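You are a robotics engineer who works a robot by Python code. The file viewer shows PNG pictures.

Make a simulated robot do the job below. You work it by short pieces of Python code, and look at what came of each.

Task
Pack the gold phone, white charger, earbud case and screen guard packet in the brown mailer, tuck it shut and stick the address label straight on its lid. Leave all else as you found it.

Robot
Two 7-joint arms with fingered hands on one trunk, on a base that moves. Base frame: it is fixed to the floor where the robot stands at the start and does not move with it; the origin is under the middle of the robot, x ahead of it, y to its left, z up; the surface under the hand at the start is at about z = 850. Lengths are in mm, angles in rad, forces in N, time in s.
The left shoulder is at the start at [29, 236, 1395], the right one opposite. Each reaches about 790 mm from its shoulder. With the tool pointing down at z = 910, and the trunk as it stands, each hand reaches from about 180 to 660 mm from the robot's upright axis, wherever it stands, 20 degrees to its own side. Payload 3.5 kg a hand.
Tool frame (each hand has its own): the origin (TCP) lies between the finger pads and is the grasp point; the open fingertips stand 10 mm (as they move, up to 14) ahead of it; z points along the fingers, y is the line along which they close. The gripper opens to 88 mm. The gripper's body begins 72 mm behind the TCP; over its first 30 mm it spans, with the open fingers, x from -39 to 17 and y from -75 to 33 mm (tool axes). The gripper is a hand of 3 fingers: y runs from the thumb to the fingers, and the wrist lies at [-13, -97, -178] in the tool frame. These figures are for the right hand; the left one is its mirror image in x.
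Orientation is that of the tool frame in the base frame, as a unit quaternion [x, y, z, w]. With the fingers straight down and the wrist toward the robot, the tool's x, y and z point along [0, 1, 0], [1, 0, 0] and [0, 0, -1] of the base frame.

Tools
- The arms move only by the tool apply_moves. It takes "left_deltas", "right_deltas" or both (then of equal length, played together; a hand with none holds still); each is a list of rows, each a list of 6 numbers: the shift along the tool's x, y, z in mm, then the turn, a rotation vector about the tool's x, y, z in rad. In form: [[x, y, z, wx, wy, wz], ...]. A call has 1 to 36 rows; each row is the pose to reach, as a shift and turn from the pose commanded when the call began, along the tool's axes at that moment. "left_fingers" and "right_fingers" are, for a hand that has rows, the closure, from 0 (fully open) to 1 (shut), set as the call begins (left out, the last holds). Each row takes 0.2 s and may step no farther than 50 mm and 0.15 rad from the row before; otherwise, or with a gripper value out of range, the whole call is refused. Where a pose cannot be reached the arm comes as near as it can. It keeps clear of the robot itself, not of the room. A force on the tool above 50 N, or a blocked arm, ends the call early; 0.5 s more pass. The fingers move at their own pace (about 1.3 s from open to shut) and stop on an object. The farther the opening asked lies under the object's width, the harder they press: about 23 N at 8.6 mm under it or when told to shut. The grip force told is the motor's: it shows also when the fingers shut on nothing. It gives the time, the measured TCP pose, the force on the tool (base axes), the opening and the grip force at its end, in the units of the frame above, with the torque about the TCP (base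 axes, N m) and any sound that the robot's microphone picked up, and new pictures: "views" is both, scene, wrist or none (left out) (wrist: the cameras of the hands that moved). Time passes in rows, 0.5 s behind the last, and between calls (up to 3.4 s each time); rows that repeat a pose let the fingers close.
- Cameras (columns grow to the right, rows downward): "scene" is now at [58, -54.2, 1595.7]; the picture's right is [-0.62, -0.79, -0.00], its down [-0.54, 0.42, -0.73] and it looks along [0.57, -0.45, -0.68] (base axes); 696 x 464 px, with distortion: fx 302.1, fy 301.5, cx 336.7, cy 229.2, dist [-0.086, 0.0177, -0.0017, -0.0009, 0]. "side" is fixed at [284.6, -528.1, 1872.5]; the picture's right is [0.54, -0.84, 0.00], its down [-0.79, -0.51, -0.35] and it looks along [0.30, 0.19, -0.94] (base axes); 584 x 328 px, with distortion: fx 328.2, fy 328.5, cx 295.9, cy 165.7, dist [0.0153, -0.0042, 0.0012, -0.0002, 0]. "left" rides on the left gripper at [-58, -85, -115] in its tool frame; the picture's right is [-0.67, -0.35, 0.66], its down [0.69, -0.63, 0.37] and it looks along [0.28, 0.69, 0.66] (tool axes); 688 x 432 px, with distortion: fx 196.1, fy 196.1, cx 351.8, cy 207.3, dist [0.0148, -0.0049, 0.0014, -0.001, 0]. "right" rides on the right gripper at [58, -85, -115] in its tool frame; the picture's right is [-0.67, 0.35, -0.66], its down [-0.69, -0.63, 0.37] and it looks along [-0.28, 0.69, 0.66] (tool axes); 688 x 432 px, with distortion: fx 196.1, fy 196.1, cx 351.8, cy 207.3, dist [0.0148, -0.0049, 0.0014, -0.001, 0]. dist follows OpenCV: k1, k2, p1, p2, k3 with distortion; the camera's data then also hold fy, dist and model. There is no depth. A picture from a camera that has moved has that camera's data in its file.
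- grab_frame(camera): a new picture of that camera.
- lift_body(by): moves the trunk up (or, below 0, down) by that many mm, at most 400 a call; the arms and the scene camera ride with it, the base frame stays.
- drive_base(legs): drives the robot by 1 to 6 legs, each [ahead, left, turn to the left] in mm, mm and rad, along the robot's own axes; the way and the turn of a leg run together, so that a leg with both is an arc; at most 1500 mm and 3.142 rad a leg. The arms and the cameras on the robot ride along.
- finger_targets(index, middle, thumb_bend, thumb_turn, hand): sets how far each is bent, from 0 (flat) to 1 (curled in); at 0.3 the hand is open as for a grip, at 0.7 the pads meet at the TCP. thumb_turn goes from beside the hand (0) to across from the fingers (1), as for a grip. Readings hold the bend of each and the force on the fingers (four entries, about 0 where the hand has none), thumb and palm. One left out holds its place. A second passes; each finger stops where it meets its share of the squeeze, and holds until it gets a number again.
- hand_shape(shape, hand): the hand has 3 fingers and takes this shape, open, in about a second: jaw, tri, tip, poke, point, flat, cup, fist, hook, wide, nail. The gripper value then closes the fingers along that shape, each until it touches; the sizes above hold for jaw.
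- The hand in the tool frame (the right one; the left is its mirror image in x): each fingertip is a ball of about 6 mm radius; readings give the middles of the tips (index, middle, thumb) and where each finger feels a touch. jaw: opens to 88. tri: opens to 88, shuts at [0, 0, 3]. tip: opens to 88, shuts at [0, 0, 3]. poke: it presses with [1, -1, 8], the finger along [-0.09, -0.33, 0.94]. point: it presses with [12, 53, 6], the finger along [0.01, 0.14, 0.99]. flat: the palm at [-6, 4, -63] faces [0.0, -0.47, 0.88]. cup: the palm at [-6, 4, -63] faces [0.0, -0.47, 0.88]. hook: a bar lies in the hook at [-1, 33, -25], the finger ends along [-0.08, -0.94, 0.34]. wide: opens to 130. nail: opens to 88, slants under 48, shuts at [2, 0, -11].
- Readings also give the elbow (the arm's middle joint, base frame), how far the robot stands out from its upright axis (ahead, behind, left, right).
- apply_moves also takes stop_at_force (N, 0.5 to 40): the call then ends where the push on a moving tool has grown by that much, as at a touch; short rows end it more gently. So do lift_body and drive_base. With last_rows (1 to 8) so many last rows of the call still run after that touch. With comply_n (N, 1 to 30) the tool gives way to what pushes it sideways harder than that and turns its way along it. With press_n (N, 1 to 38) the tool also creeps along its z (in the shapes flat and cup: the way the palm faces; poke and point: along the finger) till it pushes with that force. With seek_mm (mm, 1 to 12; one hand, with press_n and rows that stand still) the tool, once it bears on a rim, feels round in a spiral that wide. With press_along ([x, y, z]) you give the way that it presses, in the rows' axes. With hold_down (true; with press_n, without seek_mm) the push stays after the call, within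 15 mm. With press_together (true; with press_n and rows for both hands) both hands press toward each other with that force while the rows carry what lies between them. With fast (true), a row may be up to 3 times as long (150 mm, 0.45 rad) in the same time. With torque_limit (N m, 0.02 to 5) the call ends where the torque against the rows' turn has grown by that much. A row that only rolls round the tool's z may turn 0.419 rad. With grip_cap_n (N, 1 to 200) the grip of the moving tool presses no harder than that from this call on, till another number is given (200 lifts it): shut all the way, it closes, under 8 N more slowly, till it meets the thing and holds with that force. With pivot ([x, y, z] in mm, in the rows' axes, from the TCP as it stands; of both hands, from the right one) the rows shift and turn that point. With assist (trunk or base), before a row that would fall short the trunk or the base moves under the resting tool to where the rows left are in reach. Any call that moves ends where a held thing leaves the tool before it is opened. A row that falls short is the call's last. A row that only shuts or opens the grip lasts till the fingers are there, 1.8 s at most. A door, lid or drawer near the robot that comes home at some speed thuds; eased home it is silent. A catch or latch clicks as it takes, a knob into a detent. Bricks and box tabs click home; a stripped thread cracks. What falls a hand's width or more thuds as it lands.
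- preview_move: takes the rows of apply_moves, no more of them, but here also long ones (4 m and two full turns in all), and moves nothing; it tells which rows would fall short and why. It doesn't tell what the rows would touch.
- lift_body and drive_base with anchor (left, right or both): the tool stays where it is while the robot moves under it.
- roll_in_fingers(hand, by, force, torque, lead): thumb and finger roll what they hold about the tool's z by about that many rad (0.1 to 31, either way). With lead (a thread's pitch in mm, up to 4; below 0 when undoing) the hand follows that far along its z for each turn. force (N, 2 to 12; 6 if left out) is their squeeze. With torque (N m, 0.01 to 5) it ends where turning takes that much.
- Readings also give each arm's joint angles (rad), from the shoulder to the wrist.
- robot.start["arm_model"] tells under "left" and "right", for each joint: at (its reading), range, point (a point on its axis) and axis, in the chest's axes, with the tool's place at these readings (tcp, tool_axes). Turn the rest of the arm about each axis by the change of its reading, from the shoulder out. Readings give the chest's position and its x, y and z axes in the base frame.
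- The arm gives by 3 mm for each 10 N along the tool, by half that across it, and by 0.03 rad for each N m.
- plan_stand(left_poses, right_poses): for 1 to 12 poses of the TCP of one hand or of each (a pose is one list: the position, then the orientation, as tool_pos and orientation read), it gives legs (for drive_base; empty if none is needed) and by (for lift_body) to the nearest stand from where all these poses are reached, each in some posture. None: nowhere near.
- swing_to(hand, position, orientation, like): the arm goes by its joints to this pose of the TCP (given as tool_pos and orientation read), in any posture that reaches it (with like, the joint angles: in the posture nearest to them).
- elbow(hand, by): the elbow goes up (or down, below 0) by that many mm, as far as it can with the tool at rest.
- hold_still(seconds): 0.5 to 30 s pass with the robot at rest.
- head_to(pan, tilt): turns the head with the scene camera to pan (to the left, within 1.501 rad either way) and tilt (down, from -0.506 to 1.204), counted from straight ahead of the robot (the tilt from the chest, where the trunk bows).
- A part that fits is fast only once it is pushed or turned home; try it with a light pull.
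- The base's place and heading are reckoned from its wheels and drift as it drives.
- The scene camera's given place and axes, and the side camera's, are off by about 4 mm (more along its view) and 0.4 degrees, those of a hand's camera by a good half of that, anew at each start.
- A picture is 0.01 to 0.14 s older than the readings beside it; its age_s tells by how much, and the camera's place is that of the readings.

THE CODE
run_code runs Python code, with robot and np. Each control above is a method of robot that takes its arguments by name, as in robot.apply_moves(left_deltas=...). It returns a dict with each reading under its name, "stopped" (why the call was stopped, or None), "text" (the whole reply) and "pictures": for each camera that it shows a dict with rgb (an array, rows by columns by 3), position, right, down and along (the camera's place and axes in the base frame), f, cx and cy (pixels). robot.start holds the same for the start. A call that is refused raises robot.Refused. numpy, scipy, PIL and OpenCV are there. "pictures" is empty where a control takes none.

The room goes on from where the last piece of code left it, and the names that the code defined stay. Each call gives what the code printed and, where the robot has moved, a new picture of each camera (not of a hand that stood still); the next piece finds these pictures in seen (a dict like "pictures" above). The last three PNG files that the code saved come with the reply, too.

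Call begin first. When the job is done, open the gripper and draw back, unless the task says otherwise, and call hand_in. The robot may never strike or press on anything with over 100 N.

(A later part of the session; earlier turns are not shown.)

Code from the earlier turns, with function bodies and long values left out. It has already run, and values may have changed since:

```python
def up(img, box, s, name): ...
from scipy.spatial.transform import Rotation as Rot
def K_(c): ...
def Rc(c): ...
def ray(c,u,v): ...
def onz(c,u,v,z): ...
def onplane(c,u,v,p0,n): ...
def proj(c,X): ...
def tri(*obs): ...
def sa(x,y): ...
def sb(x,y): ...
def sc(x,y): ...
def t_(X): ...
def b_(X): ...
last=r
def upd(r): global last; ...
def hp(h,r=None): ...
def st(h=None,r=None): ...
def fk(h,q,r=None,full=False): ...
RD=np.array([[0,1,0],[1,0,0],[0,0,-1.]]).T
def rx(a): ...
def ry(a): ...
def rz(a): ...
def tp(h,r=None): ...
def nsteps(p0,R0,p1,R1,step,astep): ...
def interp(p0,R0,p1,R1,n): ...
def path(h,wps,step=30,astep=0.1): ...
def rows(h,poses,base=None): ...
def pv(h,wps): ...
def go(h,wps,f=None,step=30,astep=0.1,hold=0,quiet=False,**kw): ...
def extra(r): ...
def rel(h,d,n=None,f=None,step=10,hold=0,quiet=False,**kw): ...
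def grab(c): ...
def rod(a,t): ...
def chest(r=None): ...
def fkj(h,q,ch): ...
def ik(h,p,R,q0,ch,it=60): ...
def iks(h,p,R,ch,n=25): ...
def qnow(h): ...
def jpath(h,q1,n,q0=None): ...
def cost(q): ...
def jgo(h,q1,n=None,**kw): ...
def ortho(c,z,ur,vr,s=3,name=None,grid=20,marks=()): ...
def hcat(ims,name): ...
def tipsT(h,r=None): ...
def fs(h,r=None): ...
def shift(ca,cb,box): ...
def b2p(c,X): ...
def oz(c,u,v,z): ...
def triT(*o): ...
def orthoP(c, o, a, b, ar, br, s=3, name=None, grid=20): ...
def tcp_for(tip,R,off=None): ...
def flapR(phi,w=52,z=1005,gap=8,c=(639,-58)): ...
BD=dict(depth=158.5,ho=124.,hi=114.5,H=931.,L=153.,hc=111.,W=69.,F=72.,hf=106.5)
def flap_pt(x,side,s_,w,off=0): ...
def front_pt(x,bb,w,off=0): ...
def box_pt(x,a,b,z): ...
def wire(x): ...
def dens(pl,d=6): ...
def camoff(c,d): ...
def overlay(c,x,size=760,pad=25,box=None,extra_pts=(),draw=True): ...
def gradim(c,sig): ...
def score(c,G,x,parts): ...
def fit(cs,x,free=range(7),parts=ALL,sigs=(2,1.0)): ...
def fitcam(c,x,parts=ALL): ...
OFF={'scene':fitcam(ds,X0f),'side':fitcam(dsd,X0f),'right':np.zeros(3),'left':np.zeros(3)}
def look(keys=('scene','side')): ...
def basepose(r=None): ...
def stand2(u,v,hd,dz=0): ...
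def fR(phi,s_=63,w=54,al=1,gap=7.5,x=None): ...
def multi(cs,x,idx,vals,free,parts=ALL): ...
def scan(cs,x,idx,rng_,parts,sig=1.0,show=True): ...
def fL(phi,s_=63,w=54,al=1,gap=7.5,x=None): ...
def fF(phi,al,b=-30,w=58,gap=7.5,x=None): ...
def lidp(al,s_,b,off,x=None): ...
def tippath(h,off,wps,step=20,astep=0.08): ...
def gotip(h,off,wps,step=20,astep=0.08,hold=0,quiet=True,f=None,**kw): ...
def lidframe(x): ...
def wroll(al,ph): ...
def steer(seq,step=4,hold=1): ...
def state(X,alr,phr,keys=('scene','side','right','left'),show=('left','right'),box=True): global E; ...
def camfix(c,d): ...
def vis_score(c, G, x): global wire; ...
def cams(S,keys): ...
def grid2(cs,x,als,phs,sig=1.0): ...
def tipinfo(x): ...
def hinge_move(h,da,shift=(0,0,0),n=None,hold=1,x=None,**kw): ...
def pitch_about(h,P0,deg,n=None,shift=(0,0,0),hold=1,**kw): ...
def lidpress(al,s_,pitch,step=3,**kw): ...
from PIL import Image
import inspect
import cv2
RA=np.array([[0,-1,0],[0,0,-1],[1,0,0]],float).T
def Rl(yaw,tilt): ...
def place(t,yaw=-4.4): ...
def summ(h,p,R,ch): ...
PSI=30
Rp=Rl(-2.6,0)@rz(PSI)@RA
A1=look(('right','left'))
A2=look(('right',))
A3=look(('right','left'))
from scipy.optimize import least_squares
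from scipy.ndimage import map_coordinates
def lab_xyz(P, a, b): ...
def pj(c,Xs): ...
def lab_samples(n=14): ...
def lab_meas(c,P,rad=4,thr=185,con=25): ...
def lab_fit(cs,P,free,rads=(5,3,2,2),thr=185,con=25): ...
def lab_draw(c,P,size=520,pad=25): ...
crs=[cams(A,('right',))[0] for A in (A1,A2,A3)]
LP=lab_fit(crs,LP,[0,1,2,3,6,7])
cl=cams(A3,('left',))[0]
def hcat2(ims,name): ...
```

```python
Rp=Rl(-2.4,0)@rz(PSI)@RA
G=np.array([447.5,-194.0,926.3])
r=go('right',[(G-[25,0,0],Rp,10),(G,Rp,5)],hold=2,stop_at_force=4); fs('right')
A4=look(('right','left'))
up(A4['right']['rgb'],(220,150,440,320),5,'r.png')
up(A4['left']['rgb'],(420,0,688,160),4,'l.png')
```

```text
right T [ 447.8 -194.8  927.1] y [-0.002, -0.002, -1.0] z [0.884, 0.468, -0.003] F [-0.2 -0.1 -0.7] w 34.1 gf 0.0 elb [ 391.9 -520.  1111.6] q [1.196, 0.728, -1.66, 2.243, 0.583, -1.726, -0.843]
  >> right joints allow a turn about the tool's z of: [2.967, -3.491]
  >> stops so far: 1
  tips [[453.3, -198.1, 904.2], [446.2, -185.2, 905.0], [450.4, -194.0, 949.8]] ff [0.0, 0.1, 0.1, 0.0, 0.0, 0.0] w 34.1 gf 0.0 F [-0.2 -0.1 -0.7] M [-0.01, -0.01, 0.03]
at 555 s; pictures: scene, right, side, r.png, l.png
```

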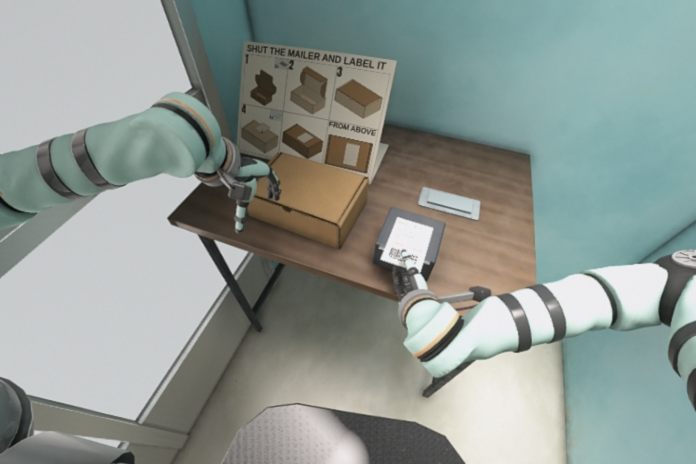

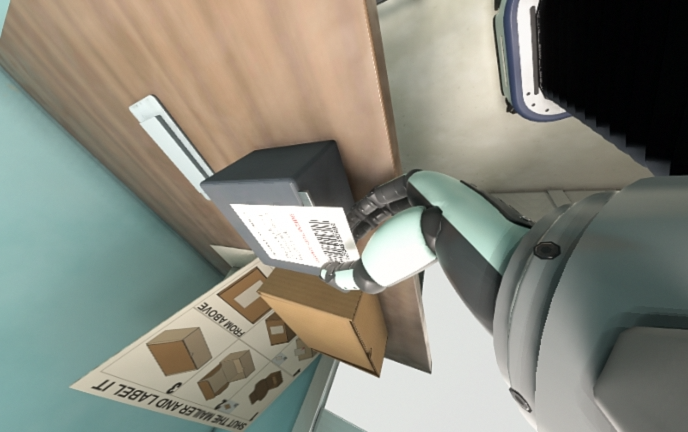

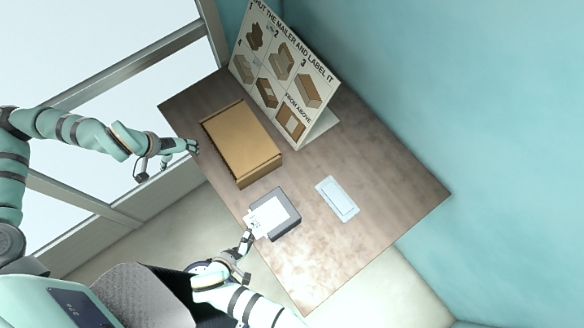

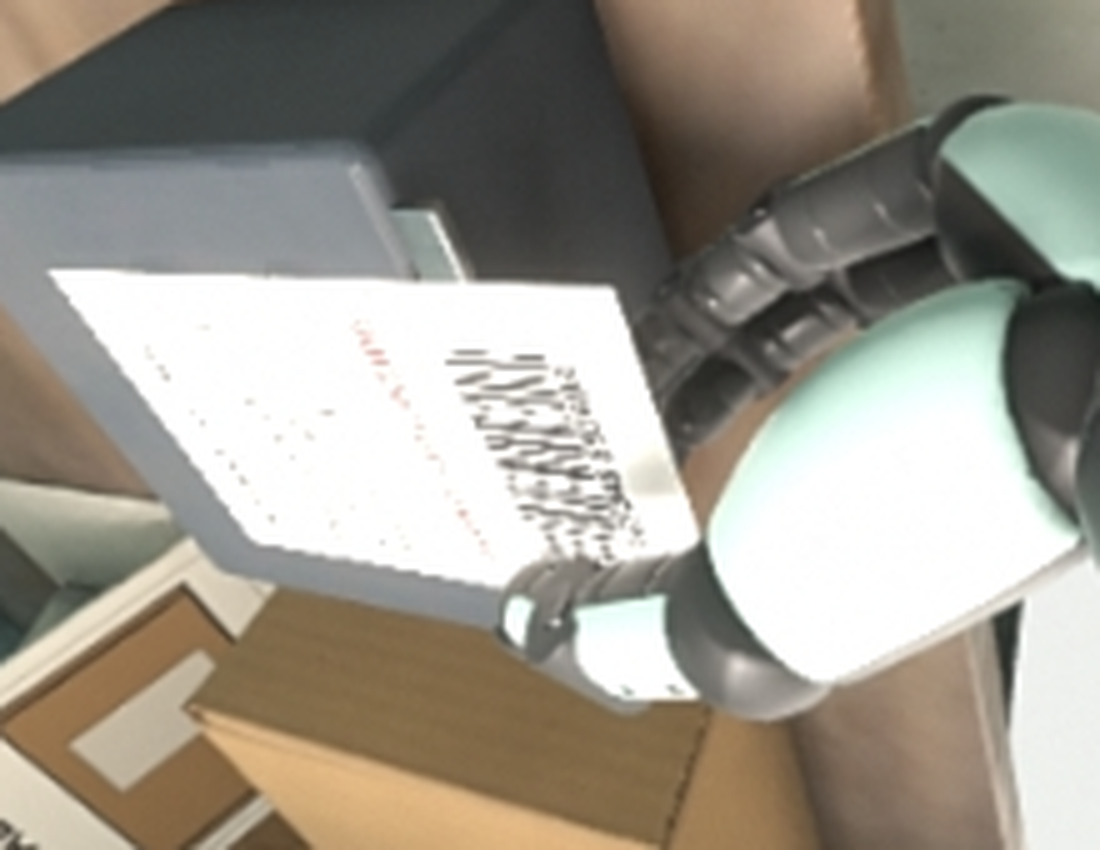

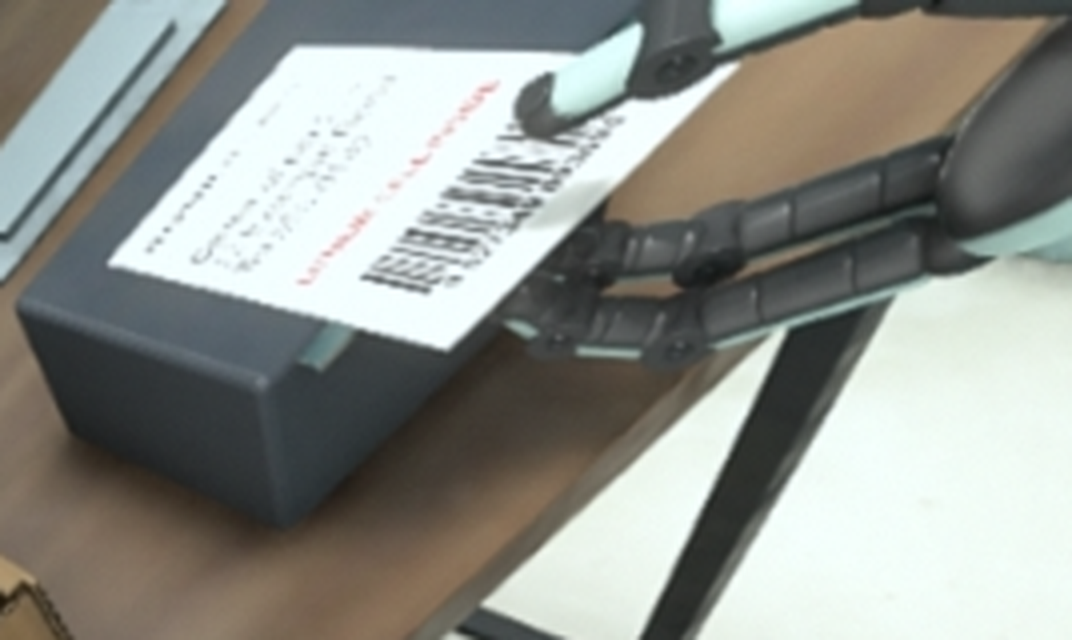

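```python
r=go('right',[(G+[0.3,0.3,0],Rp,5)],f=0.88,hold=5,grip_cap_n=10,quiet=True); fs('right'); print(tp('right')[0])
B0=look(('left',))
r=rel('right',[0,0,0],n=1,f=1.0,hold=6,grip_cap_n=10,quiet=True); fs('right'); extra(r); print(last['right_fingertips'],last.get('right_touch'))
A5=look(('right','left'))
up(A5['right']['rgb'],(220,150,440,320),5,'r.png')
up(A5['left']['rgb'],(420,0,688,160),4,'l.png')
up(B0['left']['rgb'],(420,0,688,160),4,'l0.png')
```

```text
tips [[451.2, -197.2, 919.4], [444.5, -184.4, 917.4], [447.6, -193.1, 933.2]] ff [0.1, 0.0, 0.1, 0.0, 0.3, 0.0] w 11.1 gf 0.0 F [-0.1 -0.5 -0.4] M [0.01, -0.03, -0.01]
[ 446.9 -193.5  927.4]
  tips [[451.8, -196.4, 925.4], [444.8, -183.9, 924.4], [447.6, -193.1, 933.2]] ff [4.9, 2.4, 0.0, 0.0, 7.4, 0.0] w 0.4 gf 9.6 F [-1.3 -0.7  0.6] M [0.0, -0.01, 0.0]
  >> right joints allow a turn about the tool's z of: [2.793, -3.491]
  >> stops so far: 1
[[4.8, 2.0, 3.0], [-9.5, 2.9, 2.5], [0.0, -5.8, 0.8]] [[4.7, -1.8, 2.4], [-9.6, -0.6, 2.1], [0.0, -2.2, 2.3]]
at 559 s; pictures: scene, right, side, r.png, l.png, l0.png
```

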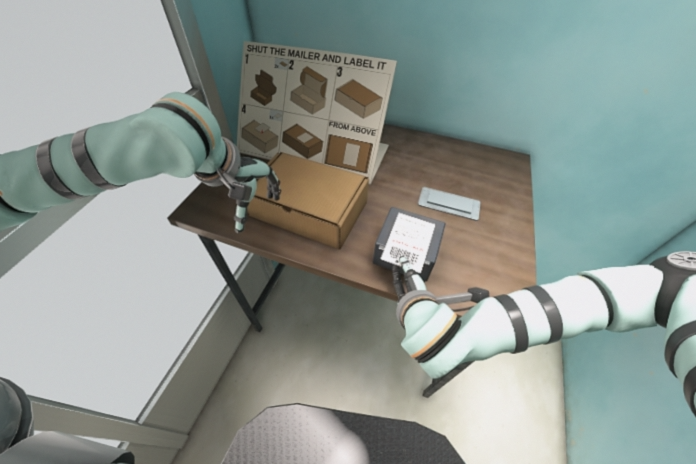

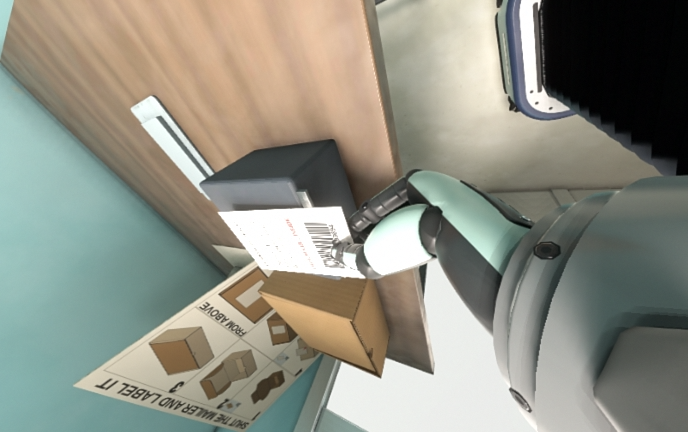

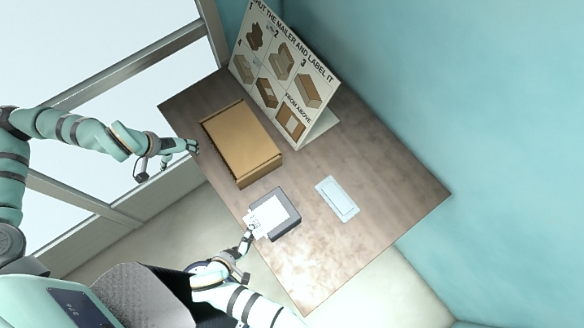

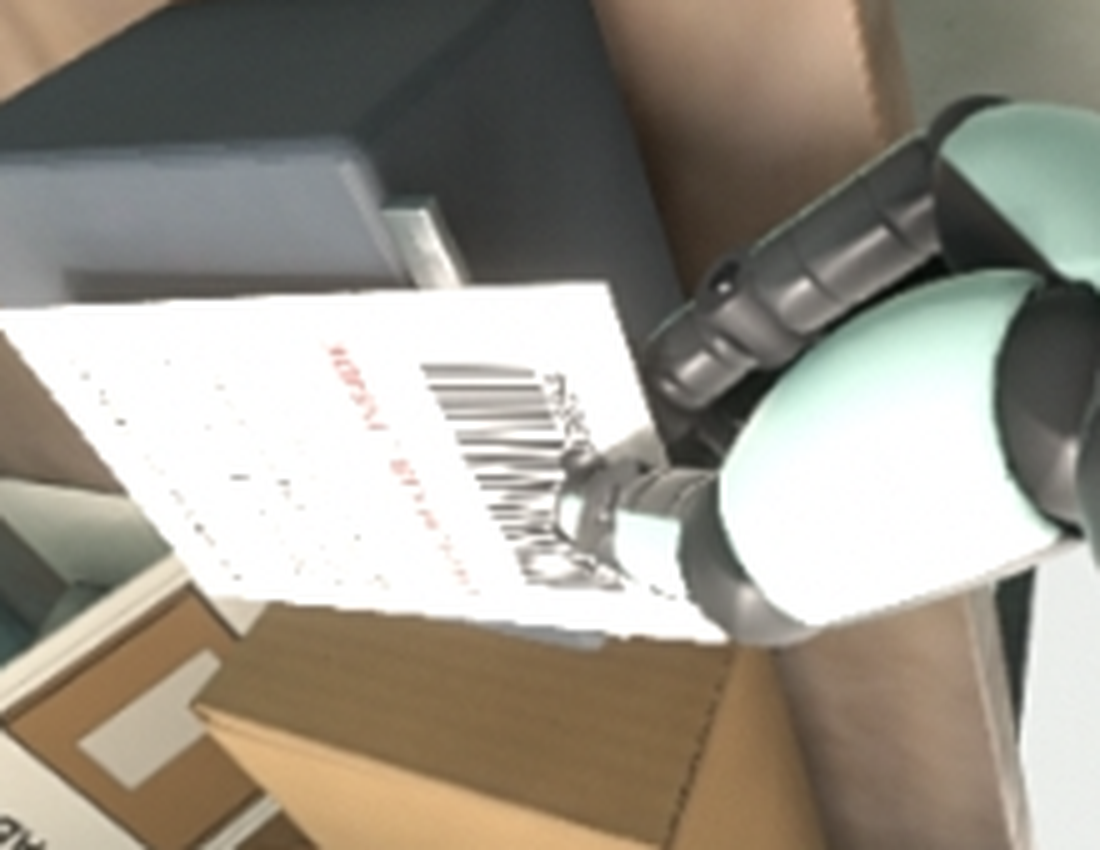

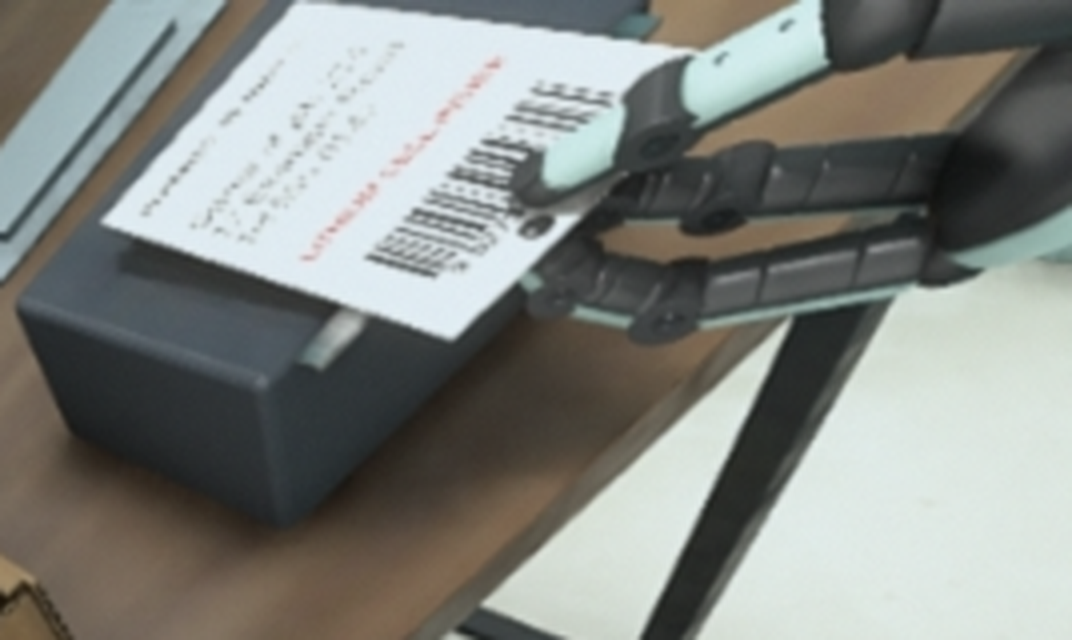

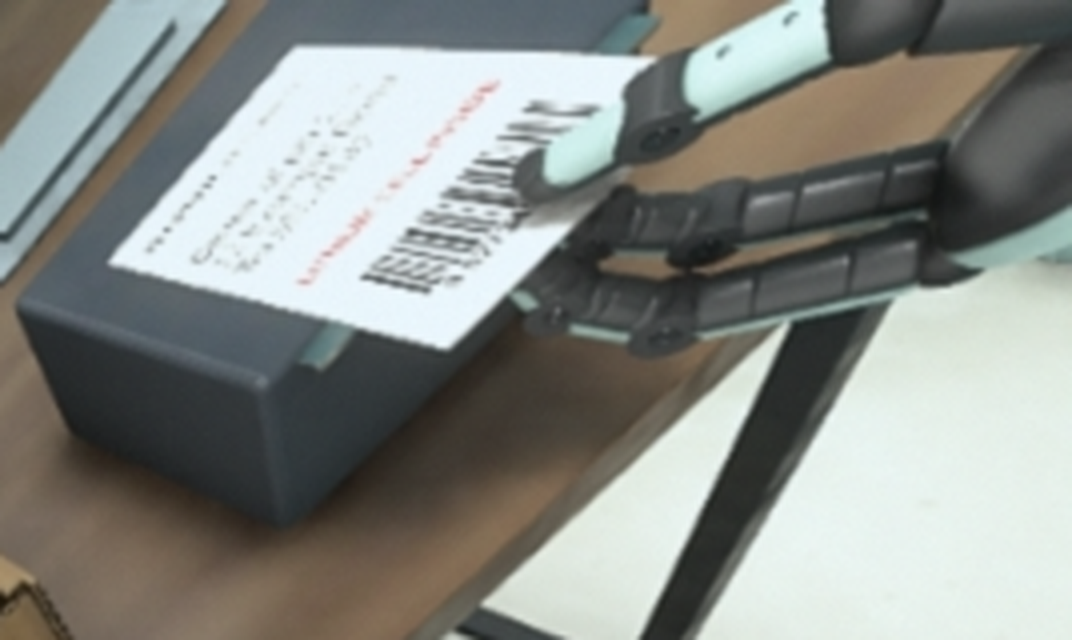

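```python
cr,cl=cams(A5,('right','left'))
P5=lab_fit([cr],[438.5,-192,928,-2.4,-6,0,114,76,0],[0,1,2,3,4,5],rads=(10,6,4,2,2))
P5l=lab_fit([cl],[439.5,-192,926,-2.4,-6,0,114,76,0],[0,1,2,3,4,5],rads=(10,6,4,2,2),thr=170)
r=rel('right',[0,0,12],n=4,hold=1,stop_at_force=4,quiet=True); fs('right'); print(r['stopped'])
r=rel('right',[10,0,50],n=6,hold=1,quiet=True); fs('right'); print(r['stopped'])
A6=look(('right','left'))
up(A6['right']['rgb'],(190,150,440,320),5,'r.png')
up(A6['left']['rgb'],(420,0,688,160),4,'l.png')
```

```text
n [51] med 0.12 [437.64, -192.73, 927.91, -2.73, -6.21, 2.36, 114.0, 76.0, 0.0]
n [47] med 0.04 [438.63, -192.07, 927.14, -2.59, -5.94, 2.12, 114.0, 76.0, 0.0]
  tips [[450.9, -197.7, 937.9], [444.3, -184.1, 936.1], [447.6, -192.8, 946.0]] ff [5.8, 2.8, 0.1, 0.0, 8.6, 0.0] w 0.7 gf 10.3 F [0.2 0.3 0.1] M [-0.04, 0.02, -0.01]
None
  tips [[462.3, -198.4, 987.3], [455.7, -184.8, 985.5], [459.0, -193.5, 995.4]] ff [5.8, 2.8, 0.0, 0.0, 8.6, 0.0] w 0.7 gf 10.1 F [0.3 0.4 0.5] M [-0.0, 0.01, 0.01]
None
at 562 s; pictures: scene, right, side, r.png, l.png
```

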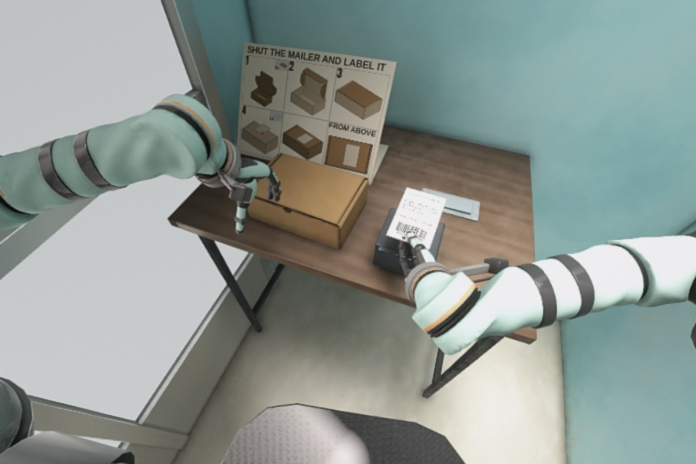

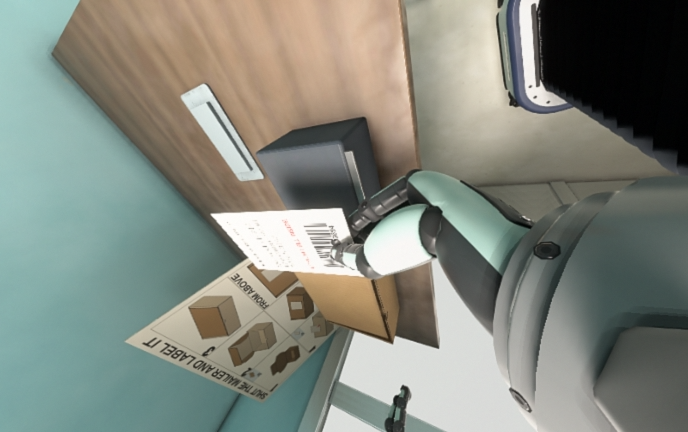

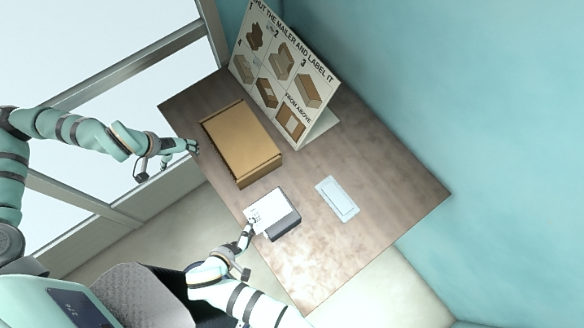

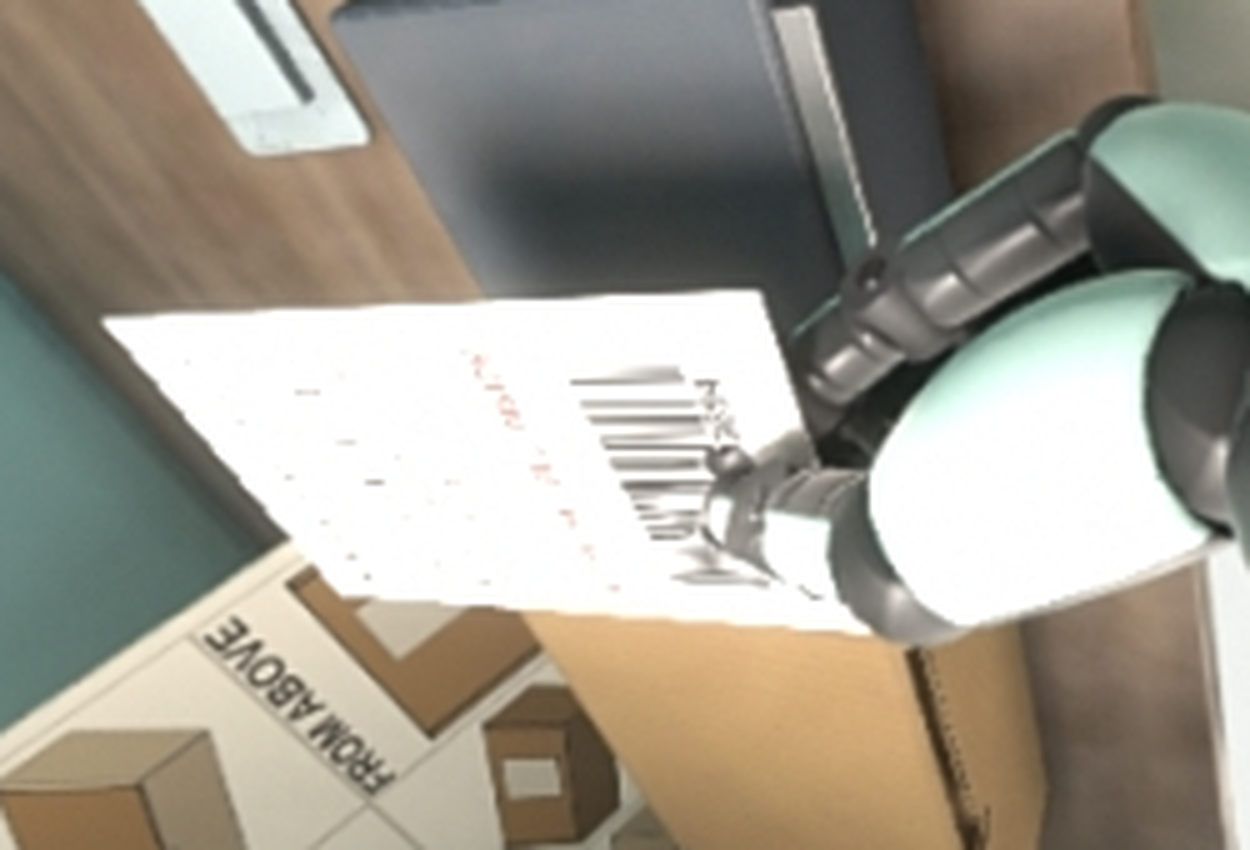

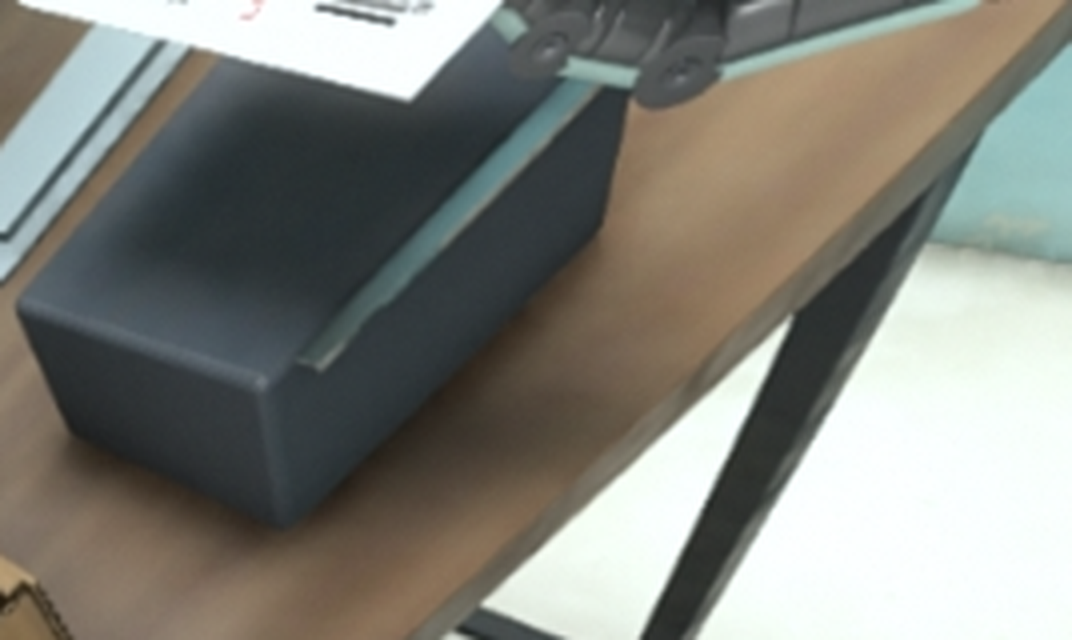

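```python
def P2tool(P,h='right'):
    p,R=tp(h); Rr=rz(P[3])@ry(P[4])@rx(P[5]); return R.T@(np.array(P[:3])-p), R.T@Rr
def tool2P(o,Rt,pose=None):
    p,R=pose or tp('right'); Rr=R@Rt; y,t,ro=Rot.from_matrix(Rr).as_euler('ZYX',degrees=True); return [*(p+R@o),y,t,ro,114,76,0]
cr=cams(A6,('right',))[0]
P6=lab_fit([cr],np.array(P5)+[11.4,-0.5,62,0,0,0,0,0,0],[0,1,2,3,4,5],rads=(8,5,3,2,2))
LT=P2tool(P6); print(LT[0],Rot.from_matrix(LT[1]).as_rotvec(degrees=True), tp('right')[0])
cl5=cams(A5,('left',))[0]
R5=Rp; p5=np.array([446.9,-193.5,927.4])
im=orthoP(cl5,p5+R5@np.array([-9.5,0,0]),R5[:,2],-R5[:,1],(-120,20),(-60,50),6,'fg.png',grid=10)
```

```text
n [51] med 0.17 [448.11, -194.1, 989.48, -4.24, -8.17, -0.22, 114.0, 76.0, 0.0]
[-4.7 -1.  -8.5] [ 85.3 -51.4  40. ] [ 457.8 -194.4  988.5]
at 562 s; pictures: fg.png
```

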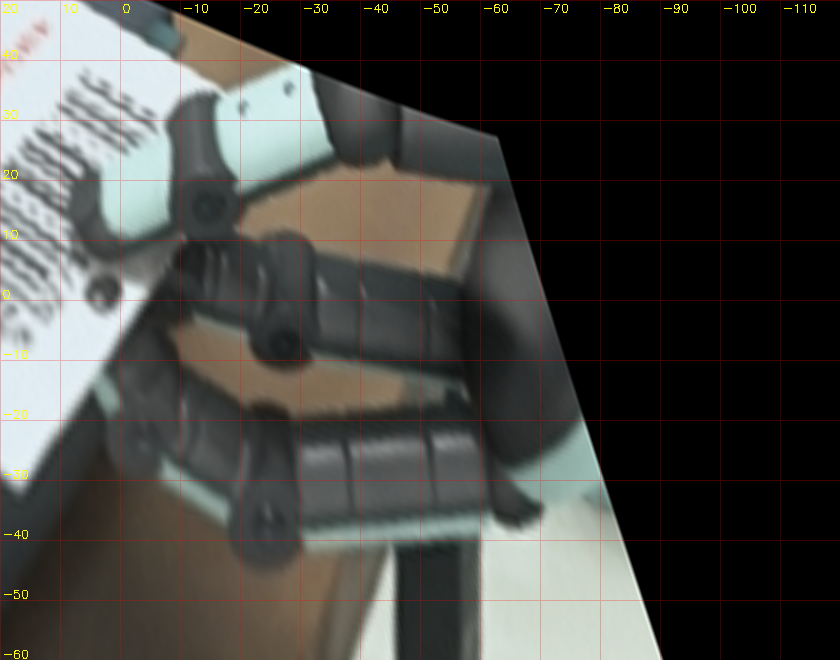

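```python
cl4=cams(A4,('left',))[0]
im2=orthoP(cl4,np.array([447.8,-194.8,927.1])+R5@np.array([-9.5,0,0]),R5[:,2],-R5[:,1],(-120,20),(-60,50),6,'fg.png',grid=10)
PK=np.array([-1,-1,8.]); fd=np.array([0.09,-0.33,0.94]); fd/=np.linalg.norm(fd)
ch=chest()
for yaw in (-40,-55,-70,-85):
    RLp=rz(yaw)@ry(-19)@RD
    q=qnow('left'); p0,R0=tp('left'); p1=np.array([615,45,1010.])-RLp@PK
    from scipy.spatial.transform import Slerp
    sl=Slerp([0,1],Rot.from_matrix([R0,RLp])); mx=0
    for s in np.linspace(0.1,1,10):
        q,e,ps=ik('left',p0+(p1-p0)*s,sl(s).as_matrix(),q,ch); mx=max(mx,ps[3][1])
    q,e,ps=ik('left',np.array([622,39,934.])-RLp@PK,RLp,q,ch)
    pp=np.array([622,39,934.])-RLp@PK
    print(yaw,np.round(RLp@fd,2),round(e,1),np.round(q,2),'el',np.round(ps[3]),'mx',round(mx),'wr',np.round(ps[5]),'cam',np.round(pp+RLp@np.array([-58,-85,-115])))
for t in (26,35,45,50):
    Rr=rz(-4.4+30)@ry(t)@RA if t>30 else Rl(-4.4,t)@rz(30)@RA
    q,e,ps=ik('right',np.array([528,47,958.]),Rr,[1.5,0.1,-1.2,1.1,1.1,-1.3,-1.5],ch,100); print(t,round(e,1),np.round(q,2),np.round(ps[3]),np.round(ps[5]))
```

```text
-40 [ 0.1  0.1 -1. ] 0.3 [ 1.   0.6 -0.6  1.1  1.8 -1.  -0.5] el [ 229.  175. 1069.] mx 286 wr [ 515.  146. 1078.] cam [ 494.   72. 1023.]
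-55 [ 0.1  0.1 -1. ] 0.0 [ 1.1  0.5 -0.5  0.7  2.  -1.3 -0.8] el [ 261.  146. 1092.] mx 287 wr [ 546.  171. 1078.] cam [ 507.  104. 1023.]
-70 [ 0.1  0.  -1. ] 25.8 [ 1.4  0.4 -0.9  0.1  2.7 -1.6 -1.2] el [ 277.  139. 1127.] mx 287 wr [ 558.  174. 1077.] cam [ 528.  132. 1023.]
-85 [ 0.1  0.  -1. ] 54.2 [ 1.3  0.5 -1.   0.4  2.8 -1.7 -1.2] el [ 306.   73. 1152.] mx 287 wr [ 566.  170. 1080.] cam [ 555.  153. 1023.]
26 0.1 [ 1.4  0.1 -1.2  1.1  1.2 -1.3 -1.5] [ 370. -305. 1131.] [ 421.  -23. 1115.]
35 0.3 [ 1.6 -0.1 -1.2  0.7  1.6 -1.6 -1.8] [ 338. -248. 1162.] [ 441.   19. 1139.]
45 12.9 [ 1.7 -0.3 -0.7  0.1  1.4 -1.6 -2.1] [ 316. -226. 1160.] [ 463.   21. 1151.]
50 22.6 [ 1.5 -0.3 -0.5  0.5  1.2 -1.9 -1.9] [ 294. -202. 1194.] [ 474.   19. 1157.]
at 562 s; pictures: fg.png
```

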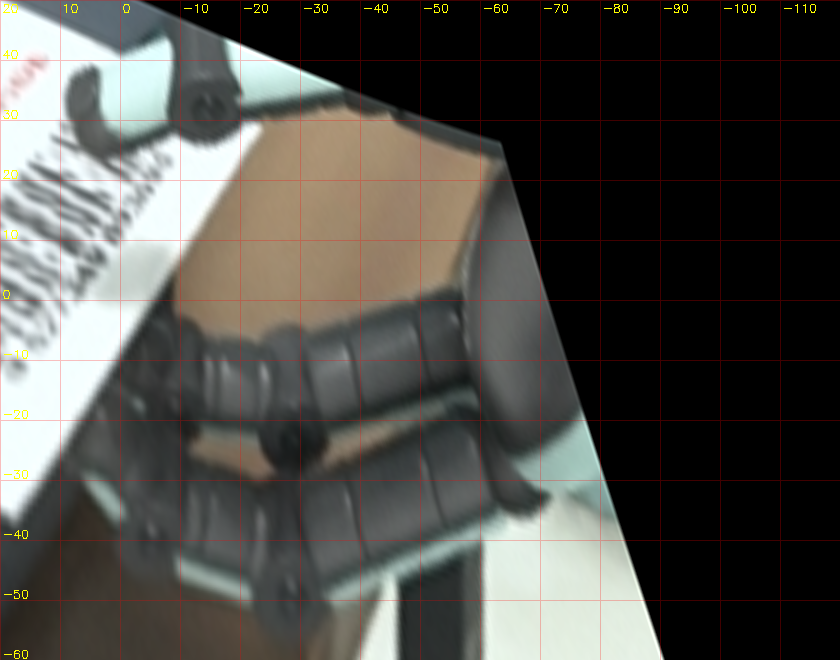

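```python
b,hd=basepose(); d=rz(-hd)@(np.array([92,-228,0])-b); print(d)
r=upd(robot.drive_base(legs=[[float(d[0]),float(d[1]),0.0]])); print(r['stopped'], basepose()); extra(r)
r=upd(robot.hand_shape(shape='poke',hand='left')); print(r['stopped'], r['left_fingertips'])
fs('right'); st('left'); st('right')
ch=chest()
for yaw in (-55,-70,-85):
    RLp=rz(yaw)@ry(-19)@RD
    q=qnow('left'); p0,R0=tp('left'); p1=np.array([615,45,1010.])-RLp@PK
    sl=Slerp([0,1],Rot.from_matrix([R0,RLp])); mx=0
    for s in np.linspace(0.1,1,10):
        q,e,ps=ik('left',p0+(p1-p0)*s,sl(s).as_matrix(),q,ch); mx=max(mx,ps[3][1])
    pp=np.array([622,39,934.])-RLp@PK
    q,e,ps=ik('left',pp,RLp,q,ch)
    print(yaw,round(e,1),np.round(q,2),'el',np.round(ps[3]),'mx',round(mx),'wr',np.round(ps[5]))
for t in (26,35,45):
    Rr=rz(-4.4+30)@ry(t)@RA if t>30 else Rl(-4.4,t)@rz(30)@RA
    q,e,ps=ik('right',np.array([528,47,958.]),Rr,[1.5,0.1,-1.2,1.1,1.1,-1.3,-1.5],ch,100); print(t,round(e,1),np.round(q,2),np.round(ps[3]),np.round(ps[5]))
```

```text
[ 84.2 -12.4   0. ]
None (array([  93.4, -224.4,    0. ]), np.float64(12.036957104273135))
  >> stops so far: 1
None [[-0.9, 3.1, 3.2], [7.5, -3.1, -35.7], [-10.1, 2.5, -32.5]]
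  tips [[544.5, -192.7, 988.3], [538.0, -179.1, 986.6], [541.6, -188.5, 996.6]] ff [5.8, 2.7, 0.0, 0.1, 8.5, 0.0] w 0.7 gf 10.0 F [ 1.   0.7 -0.3] M [0.02, -0.02, 0.02]
left T [ 481.2   58.6 1027.4] y [0.991, -0.076, -0.108] z [-0.108, 0.007, -0.994] F [0.4 0.1 0.7] w 0.0 gf 0.0 elb [ 220.8  296.  1180.2] q [1.044, 1.23, -0.808, 2.211, 1.616, -1.625, 1.389]
right T [ 540.1 -188.7  989.5] y [0.006, -0.001, -1.0] z [0.888, 0.459, 0.005] F [ 1.   0.7 -0.3] w 0.7 gf 10.0 elb [ 484.4 -517.6 1150.4] q [1.3, 0.785, -1.559, 2.334, 0.773, -1.784, -0.859]
-55 0.2 [ 0.8  0.7 -0.5  1.4  2.  -1.2 -0.6] el [ 264.  220. 1054.] mx 294 wr [ 546.  171. 1078.]
-70 0.2 [ 0.9  0.7 -0.5  1.1  2.2 -1.5 -0.8] el [ 296.  198. 1068.] mx 294 wr [ 583.  186. 1078.]
-85 0.5 [ 1.1  0.6 -0.6  0.7  2.5 -1.8 -0.9] el [ 336.  165. 1096.] mx 294 wr [ 622.  191. 1078.]
26 0.0 [ 1.4  0.1 -1.2  1.4  1.2 -1.6 -1.2] [ 450. -309. 1117.] [ 421.  -23. 1115.]
35 0.0 [ 1.5 -0.1 -1.2  1.1  1.6 -1.8 -1.4] [ 435. -268. 1146.] [ 441.   20. 1139.]
45 0.4 [ 1.6 -0.1 -1.2  0.9  1.8 -1.8 -1.5] [ 424. -250. 1159.] [ 471.   33. 1152.]
at 565 s; pictures: scene, right, left, side
```

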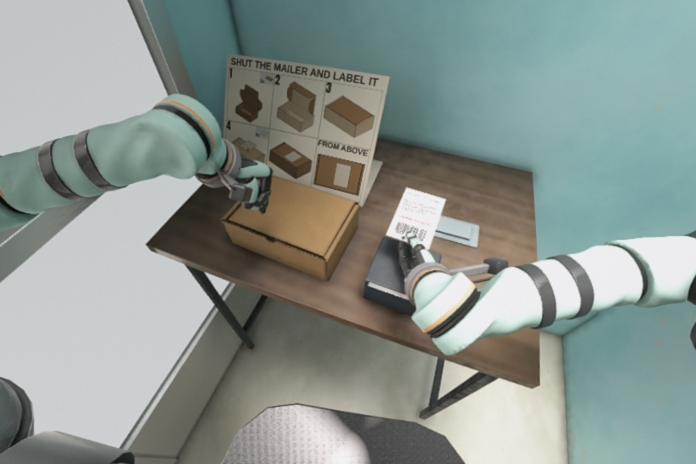

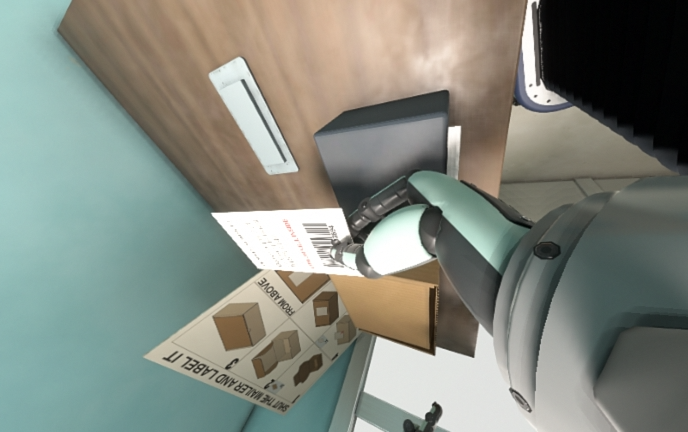

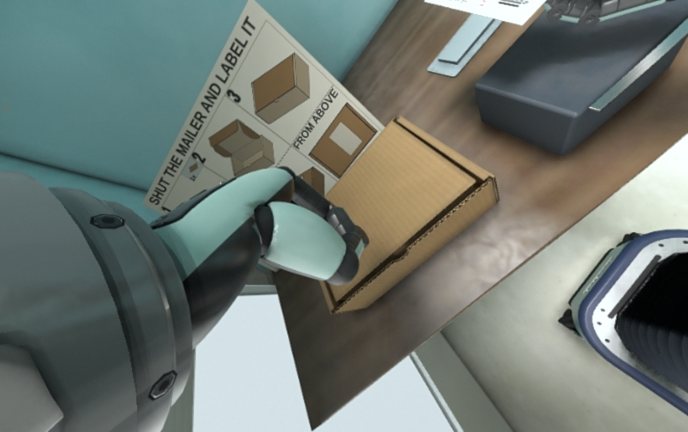

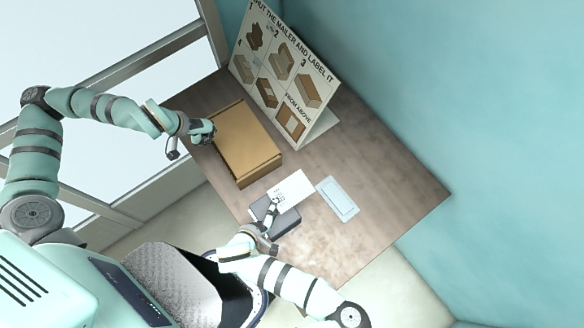

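```python
PK=np.array([-0.9,3.1,3.2])  # tip centre
RLp=rz(-70)@ry(-19)@RD
r=gotip('left',PK,[((560,60,1020),rz(-40)@ry(-5)@RD),((620,45,1000),RLp)],step=20,astep=0.08,hold=1); st('left')
C1=look(('left','right','scene','side'))
r=gotip('left',PK,[((620,42,950),RLp)],step=12,hold=1); fs('left')
r=gotip('left',PK,[((620,42,932),RLp)],step=1.0,stop_at_force=1.5); fs('left'); print(r['stopped'], last['left_touch'])
r=upd(robot.hold_still(seconds=0.6)); fs('left'); print(last['left_fingertips'],last['left_touch'],last['left_mean force']); st('left')
Image.fromarray(C1['left']['rgb']).resize((1376,864),Image.LANCZOS).save('l.png')
```

```text
left T [ 621.3   51.1 1000.5] y [0.321, -0.889, 0.327] z [0.107, -0.31, -0.945] F [ 0.6 -0.4 -0.5] w 0.0 gf 0.1 elb [ 296.4  212.3 1094.8] q [1.0, 0.744, -0.518, 1.173, 2.313, -1.545, -0.646]
  tips [[618.1, 42.9, 948.9], [621.6, 62.3, 988.3], [609.7, 54.7, 982.7]] ff [0.0, 0.0, 0.1, 0.1, 0.1, 0.0] w 0.0 gf 0.1 F [-0.4  0.6  0.6] M [-0.01, -0.03, 0.02]
  >> left joints allow a turn about the tool's z of: [0.698, -2.618]
  >> stops so far: 1
  >> stopped in row 18 (left hand): the force on the tool changed by as much as was asked; the commanded pose now lies on the row's line, as far along as the tool got
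  tips [[618.1, 46.3, 934.7], [622.0, 66.1, 974.0], [610.1, 58.5, 968.5]] ff [0.3, 0.1, 0.1, 0.1, 0.0, 0.1] w 0.0 gf 0.0 F [ 0.3 -0.6  0.4] M [-0.05, -0.02, 0.02]
stopped in row 18 (left hand): the force on the tool changed by as much as was asked; the commanded pose now lies on the row's line, as far along as the tool got [[-2.2, -1.8, 8.3], None, None]
  tips [[617.9, 48.1, 934.5], [621.8, 66.6, 973.4], [610.5, 59.5, 969.1]] ff [0.7, 0.0, 0.0, 0.1, 0.0, 0.1] w 0.0 gf 0.1 F [0.3 0.3 0.3] M [-0.01, -0.0, -0.01]
[[-1.8, -1.0, 2.2], [8.4, -3.4, -39.8], [-4.7, -2.2, -34.8]] [[-2.1, -2.7, 7.9], None, None] [0.19, 0.32, 0.55]
left T [619.6  48.5 936.9] y [0.326, -0.887, 0.327] z [0.115, -0.307, -0.945] F [0.3 0.3 0.3] w 0.0 gf 0.1 elb [ 289.1  199.5 1065.7] q [0.913, 0.668, -0.51, 1.108, 2.236, -1.484, -0.785]
at 576 s; pictures: scene, left, side, l.png
```

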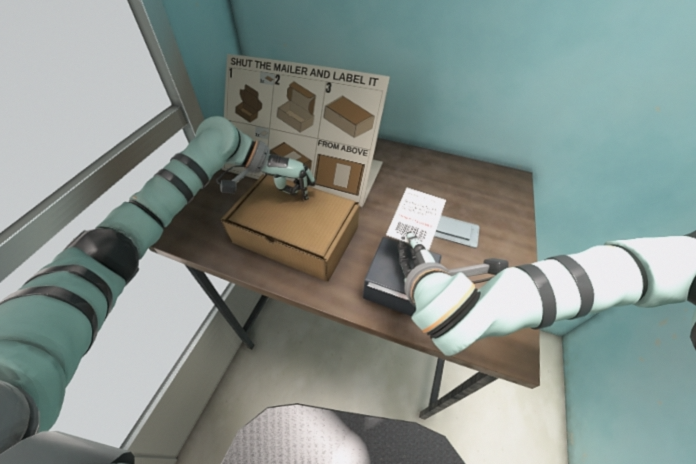

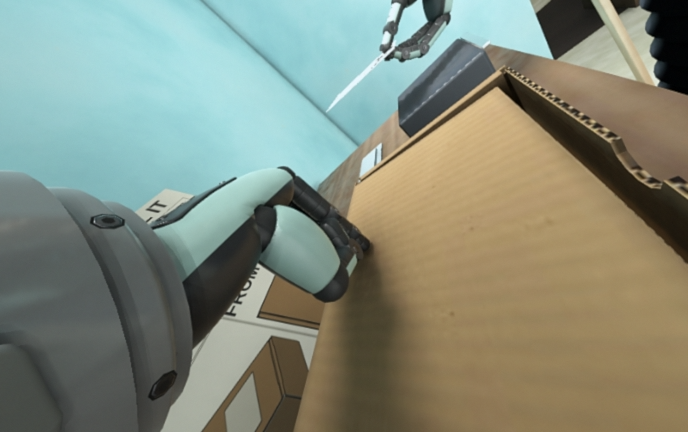

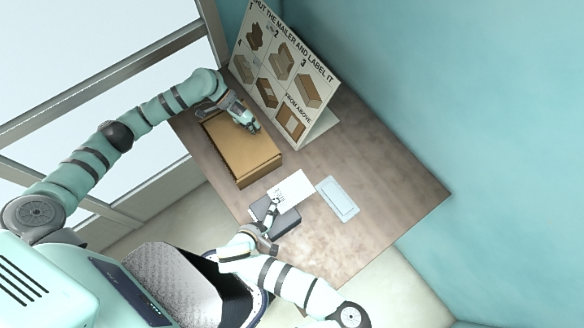

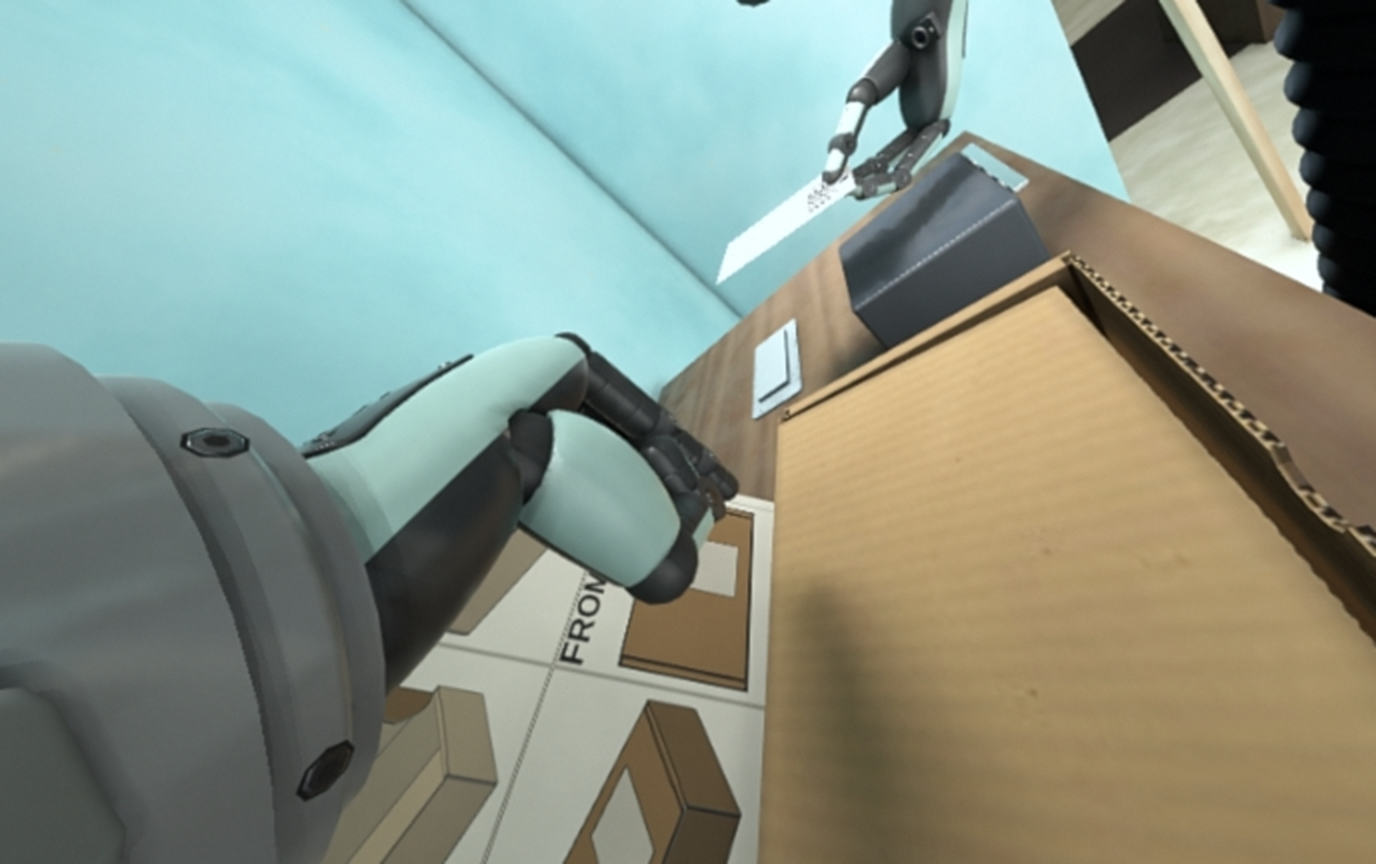

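```python
C2=look(('left',))
PK=np.array(last['left_fingertips'][0])
r=gotip('left',PK,[((618,50,960),RLp,8),((612,90,1010),RLp)],hold=1); fs('left')
C3=look(('left','right','scene','side'))
print(BD)
X0=[655,56,-4.4,91.5,94,94,88]
c1=cams(C1,('left',))[0]; c2=cams(C2,('left',))[0]; c3=cams(C3,('left',))[0]
ortho(c3,929,(470,680),(-90,200),4,'o1.png',grid=20)
ortho(cams(C3,('scene',))[0],930,(470,680),(-90,200),4,'o2.png',grid=20)
ortho(cams(C3,('side',))[0],930,(470,680),(-90,200),4,'o3.png',grid=20)
```

```text
tips [[612.6, 86.5, 1010.5], [616.7, 106.3, 1049.2], [604.7, 100.1, 1045.2]] ff [0.0, 0.0, 0.0, 0.0, 0.1, 0.0] w 0.0 gf 0.0 F [-0.1  0.1  0. ] M [-0.03, -0.01, -0.01]
{'depth': np.float64(162.35295400153578), 'ho': np.float64(124.95969360395897), 'hi': 114.5, 'H': np.float64(930.647375645117), 'L': np.float64(154.4541109938663), 'hc': 111.0, 'W': 69.0, 'F': 73.5, 'hf': 106.5, 'hz': np.float64(932.2908031409715)}
at 579 s; pictures: scene, left, side, o1.png, o2.png, o3.png
```

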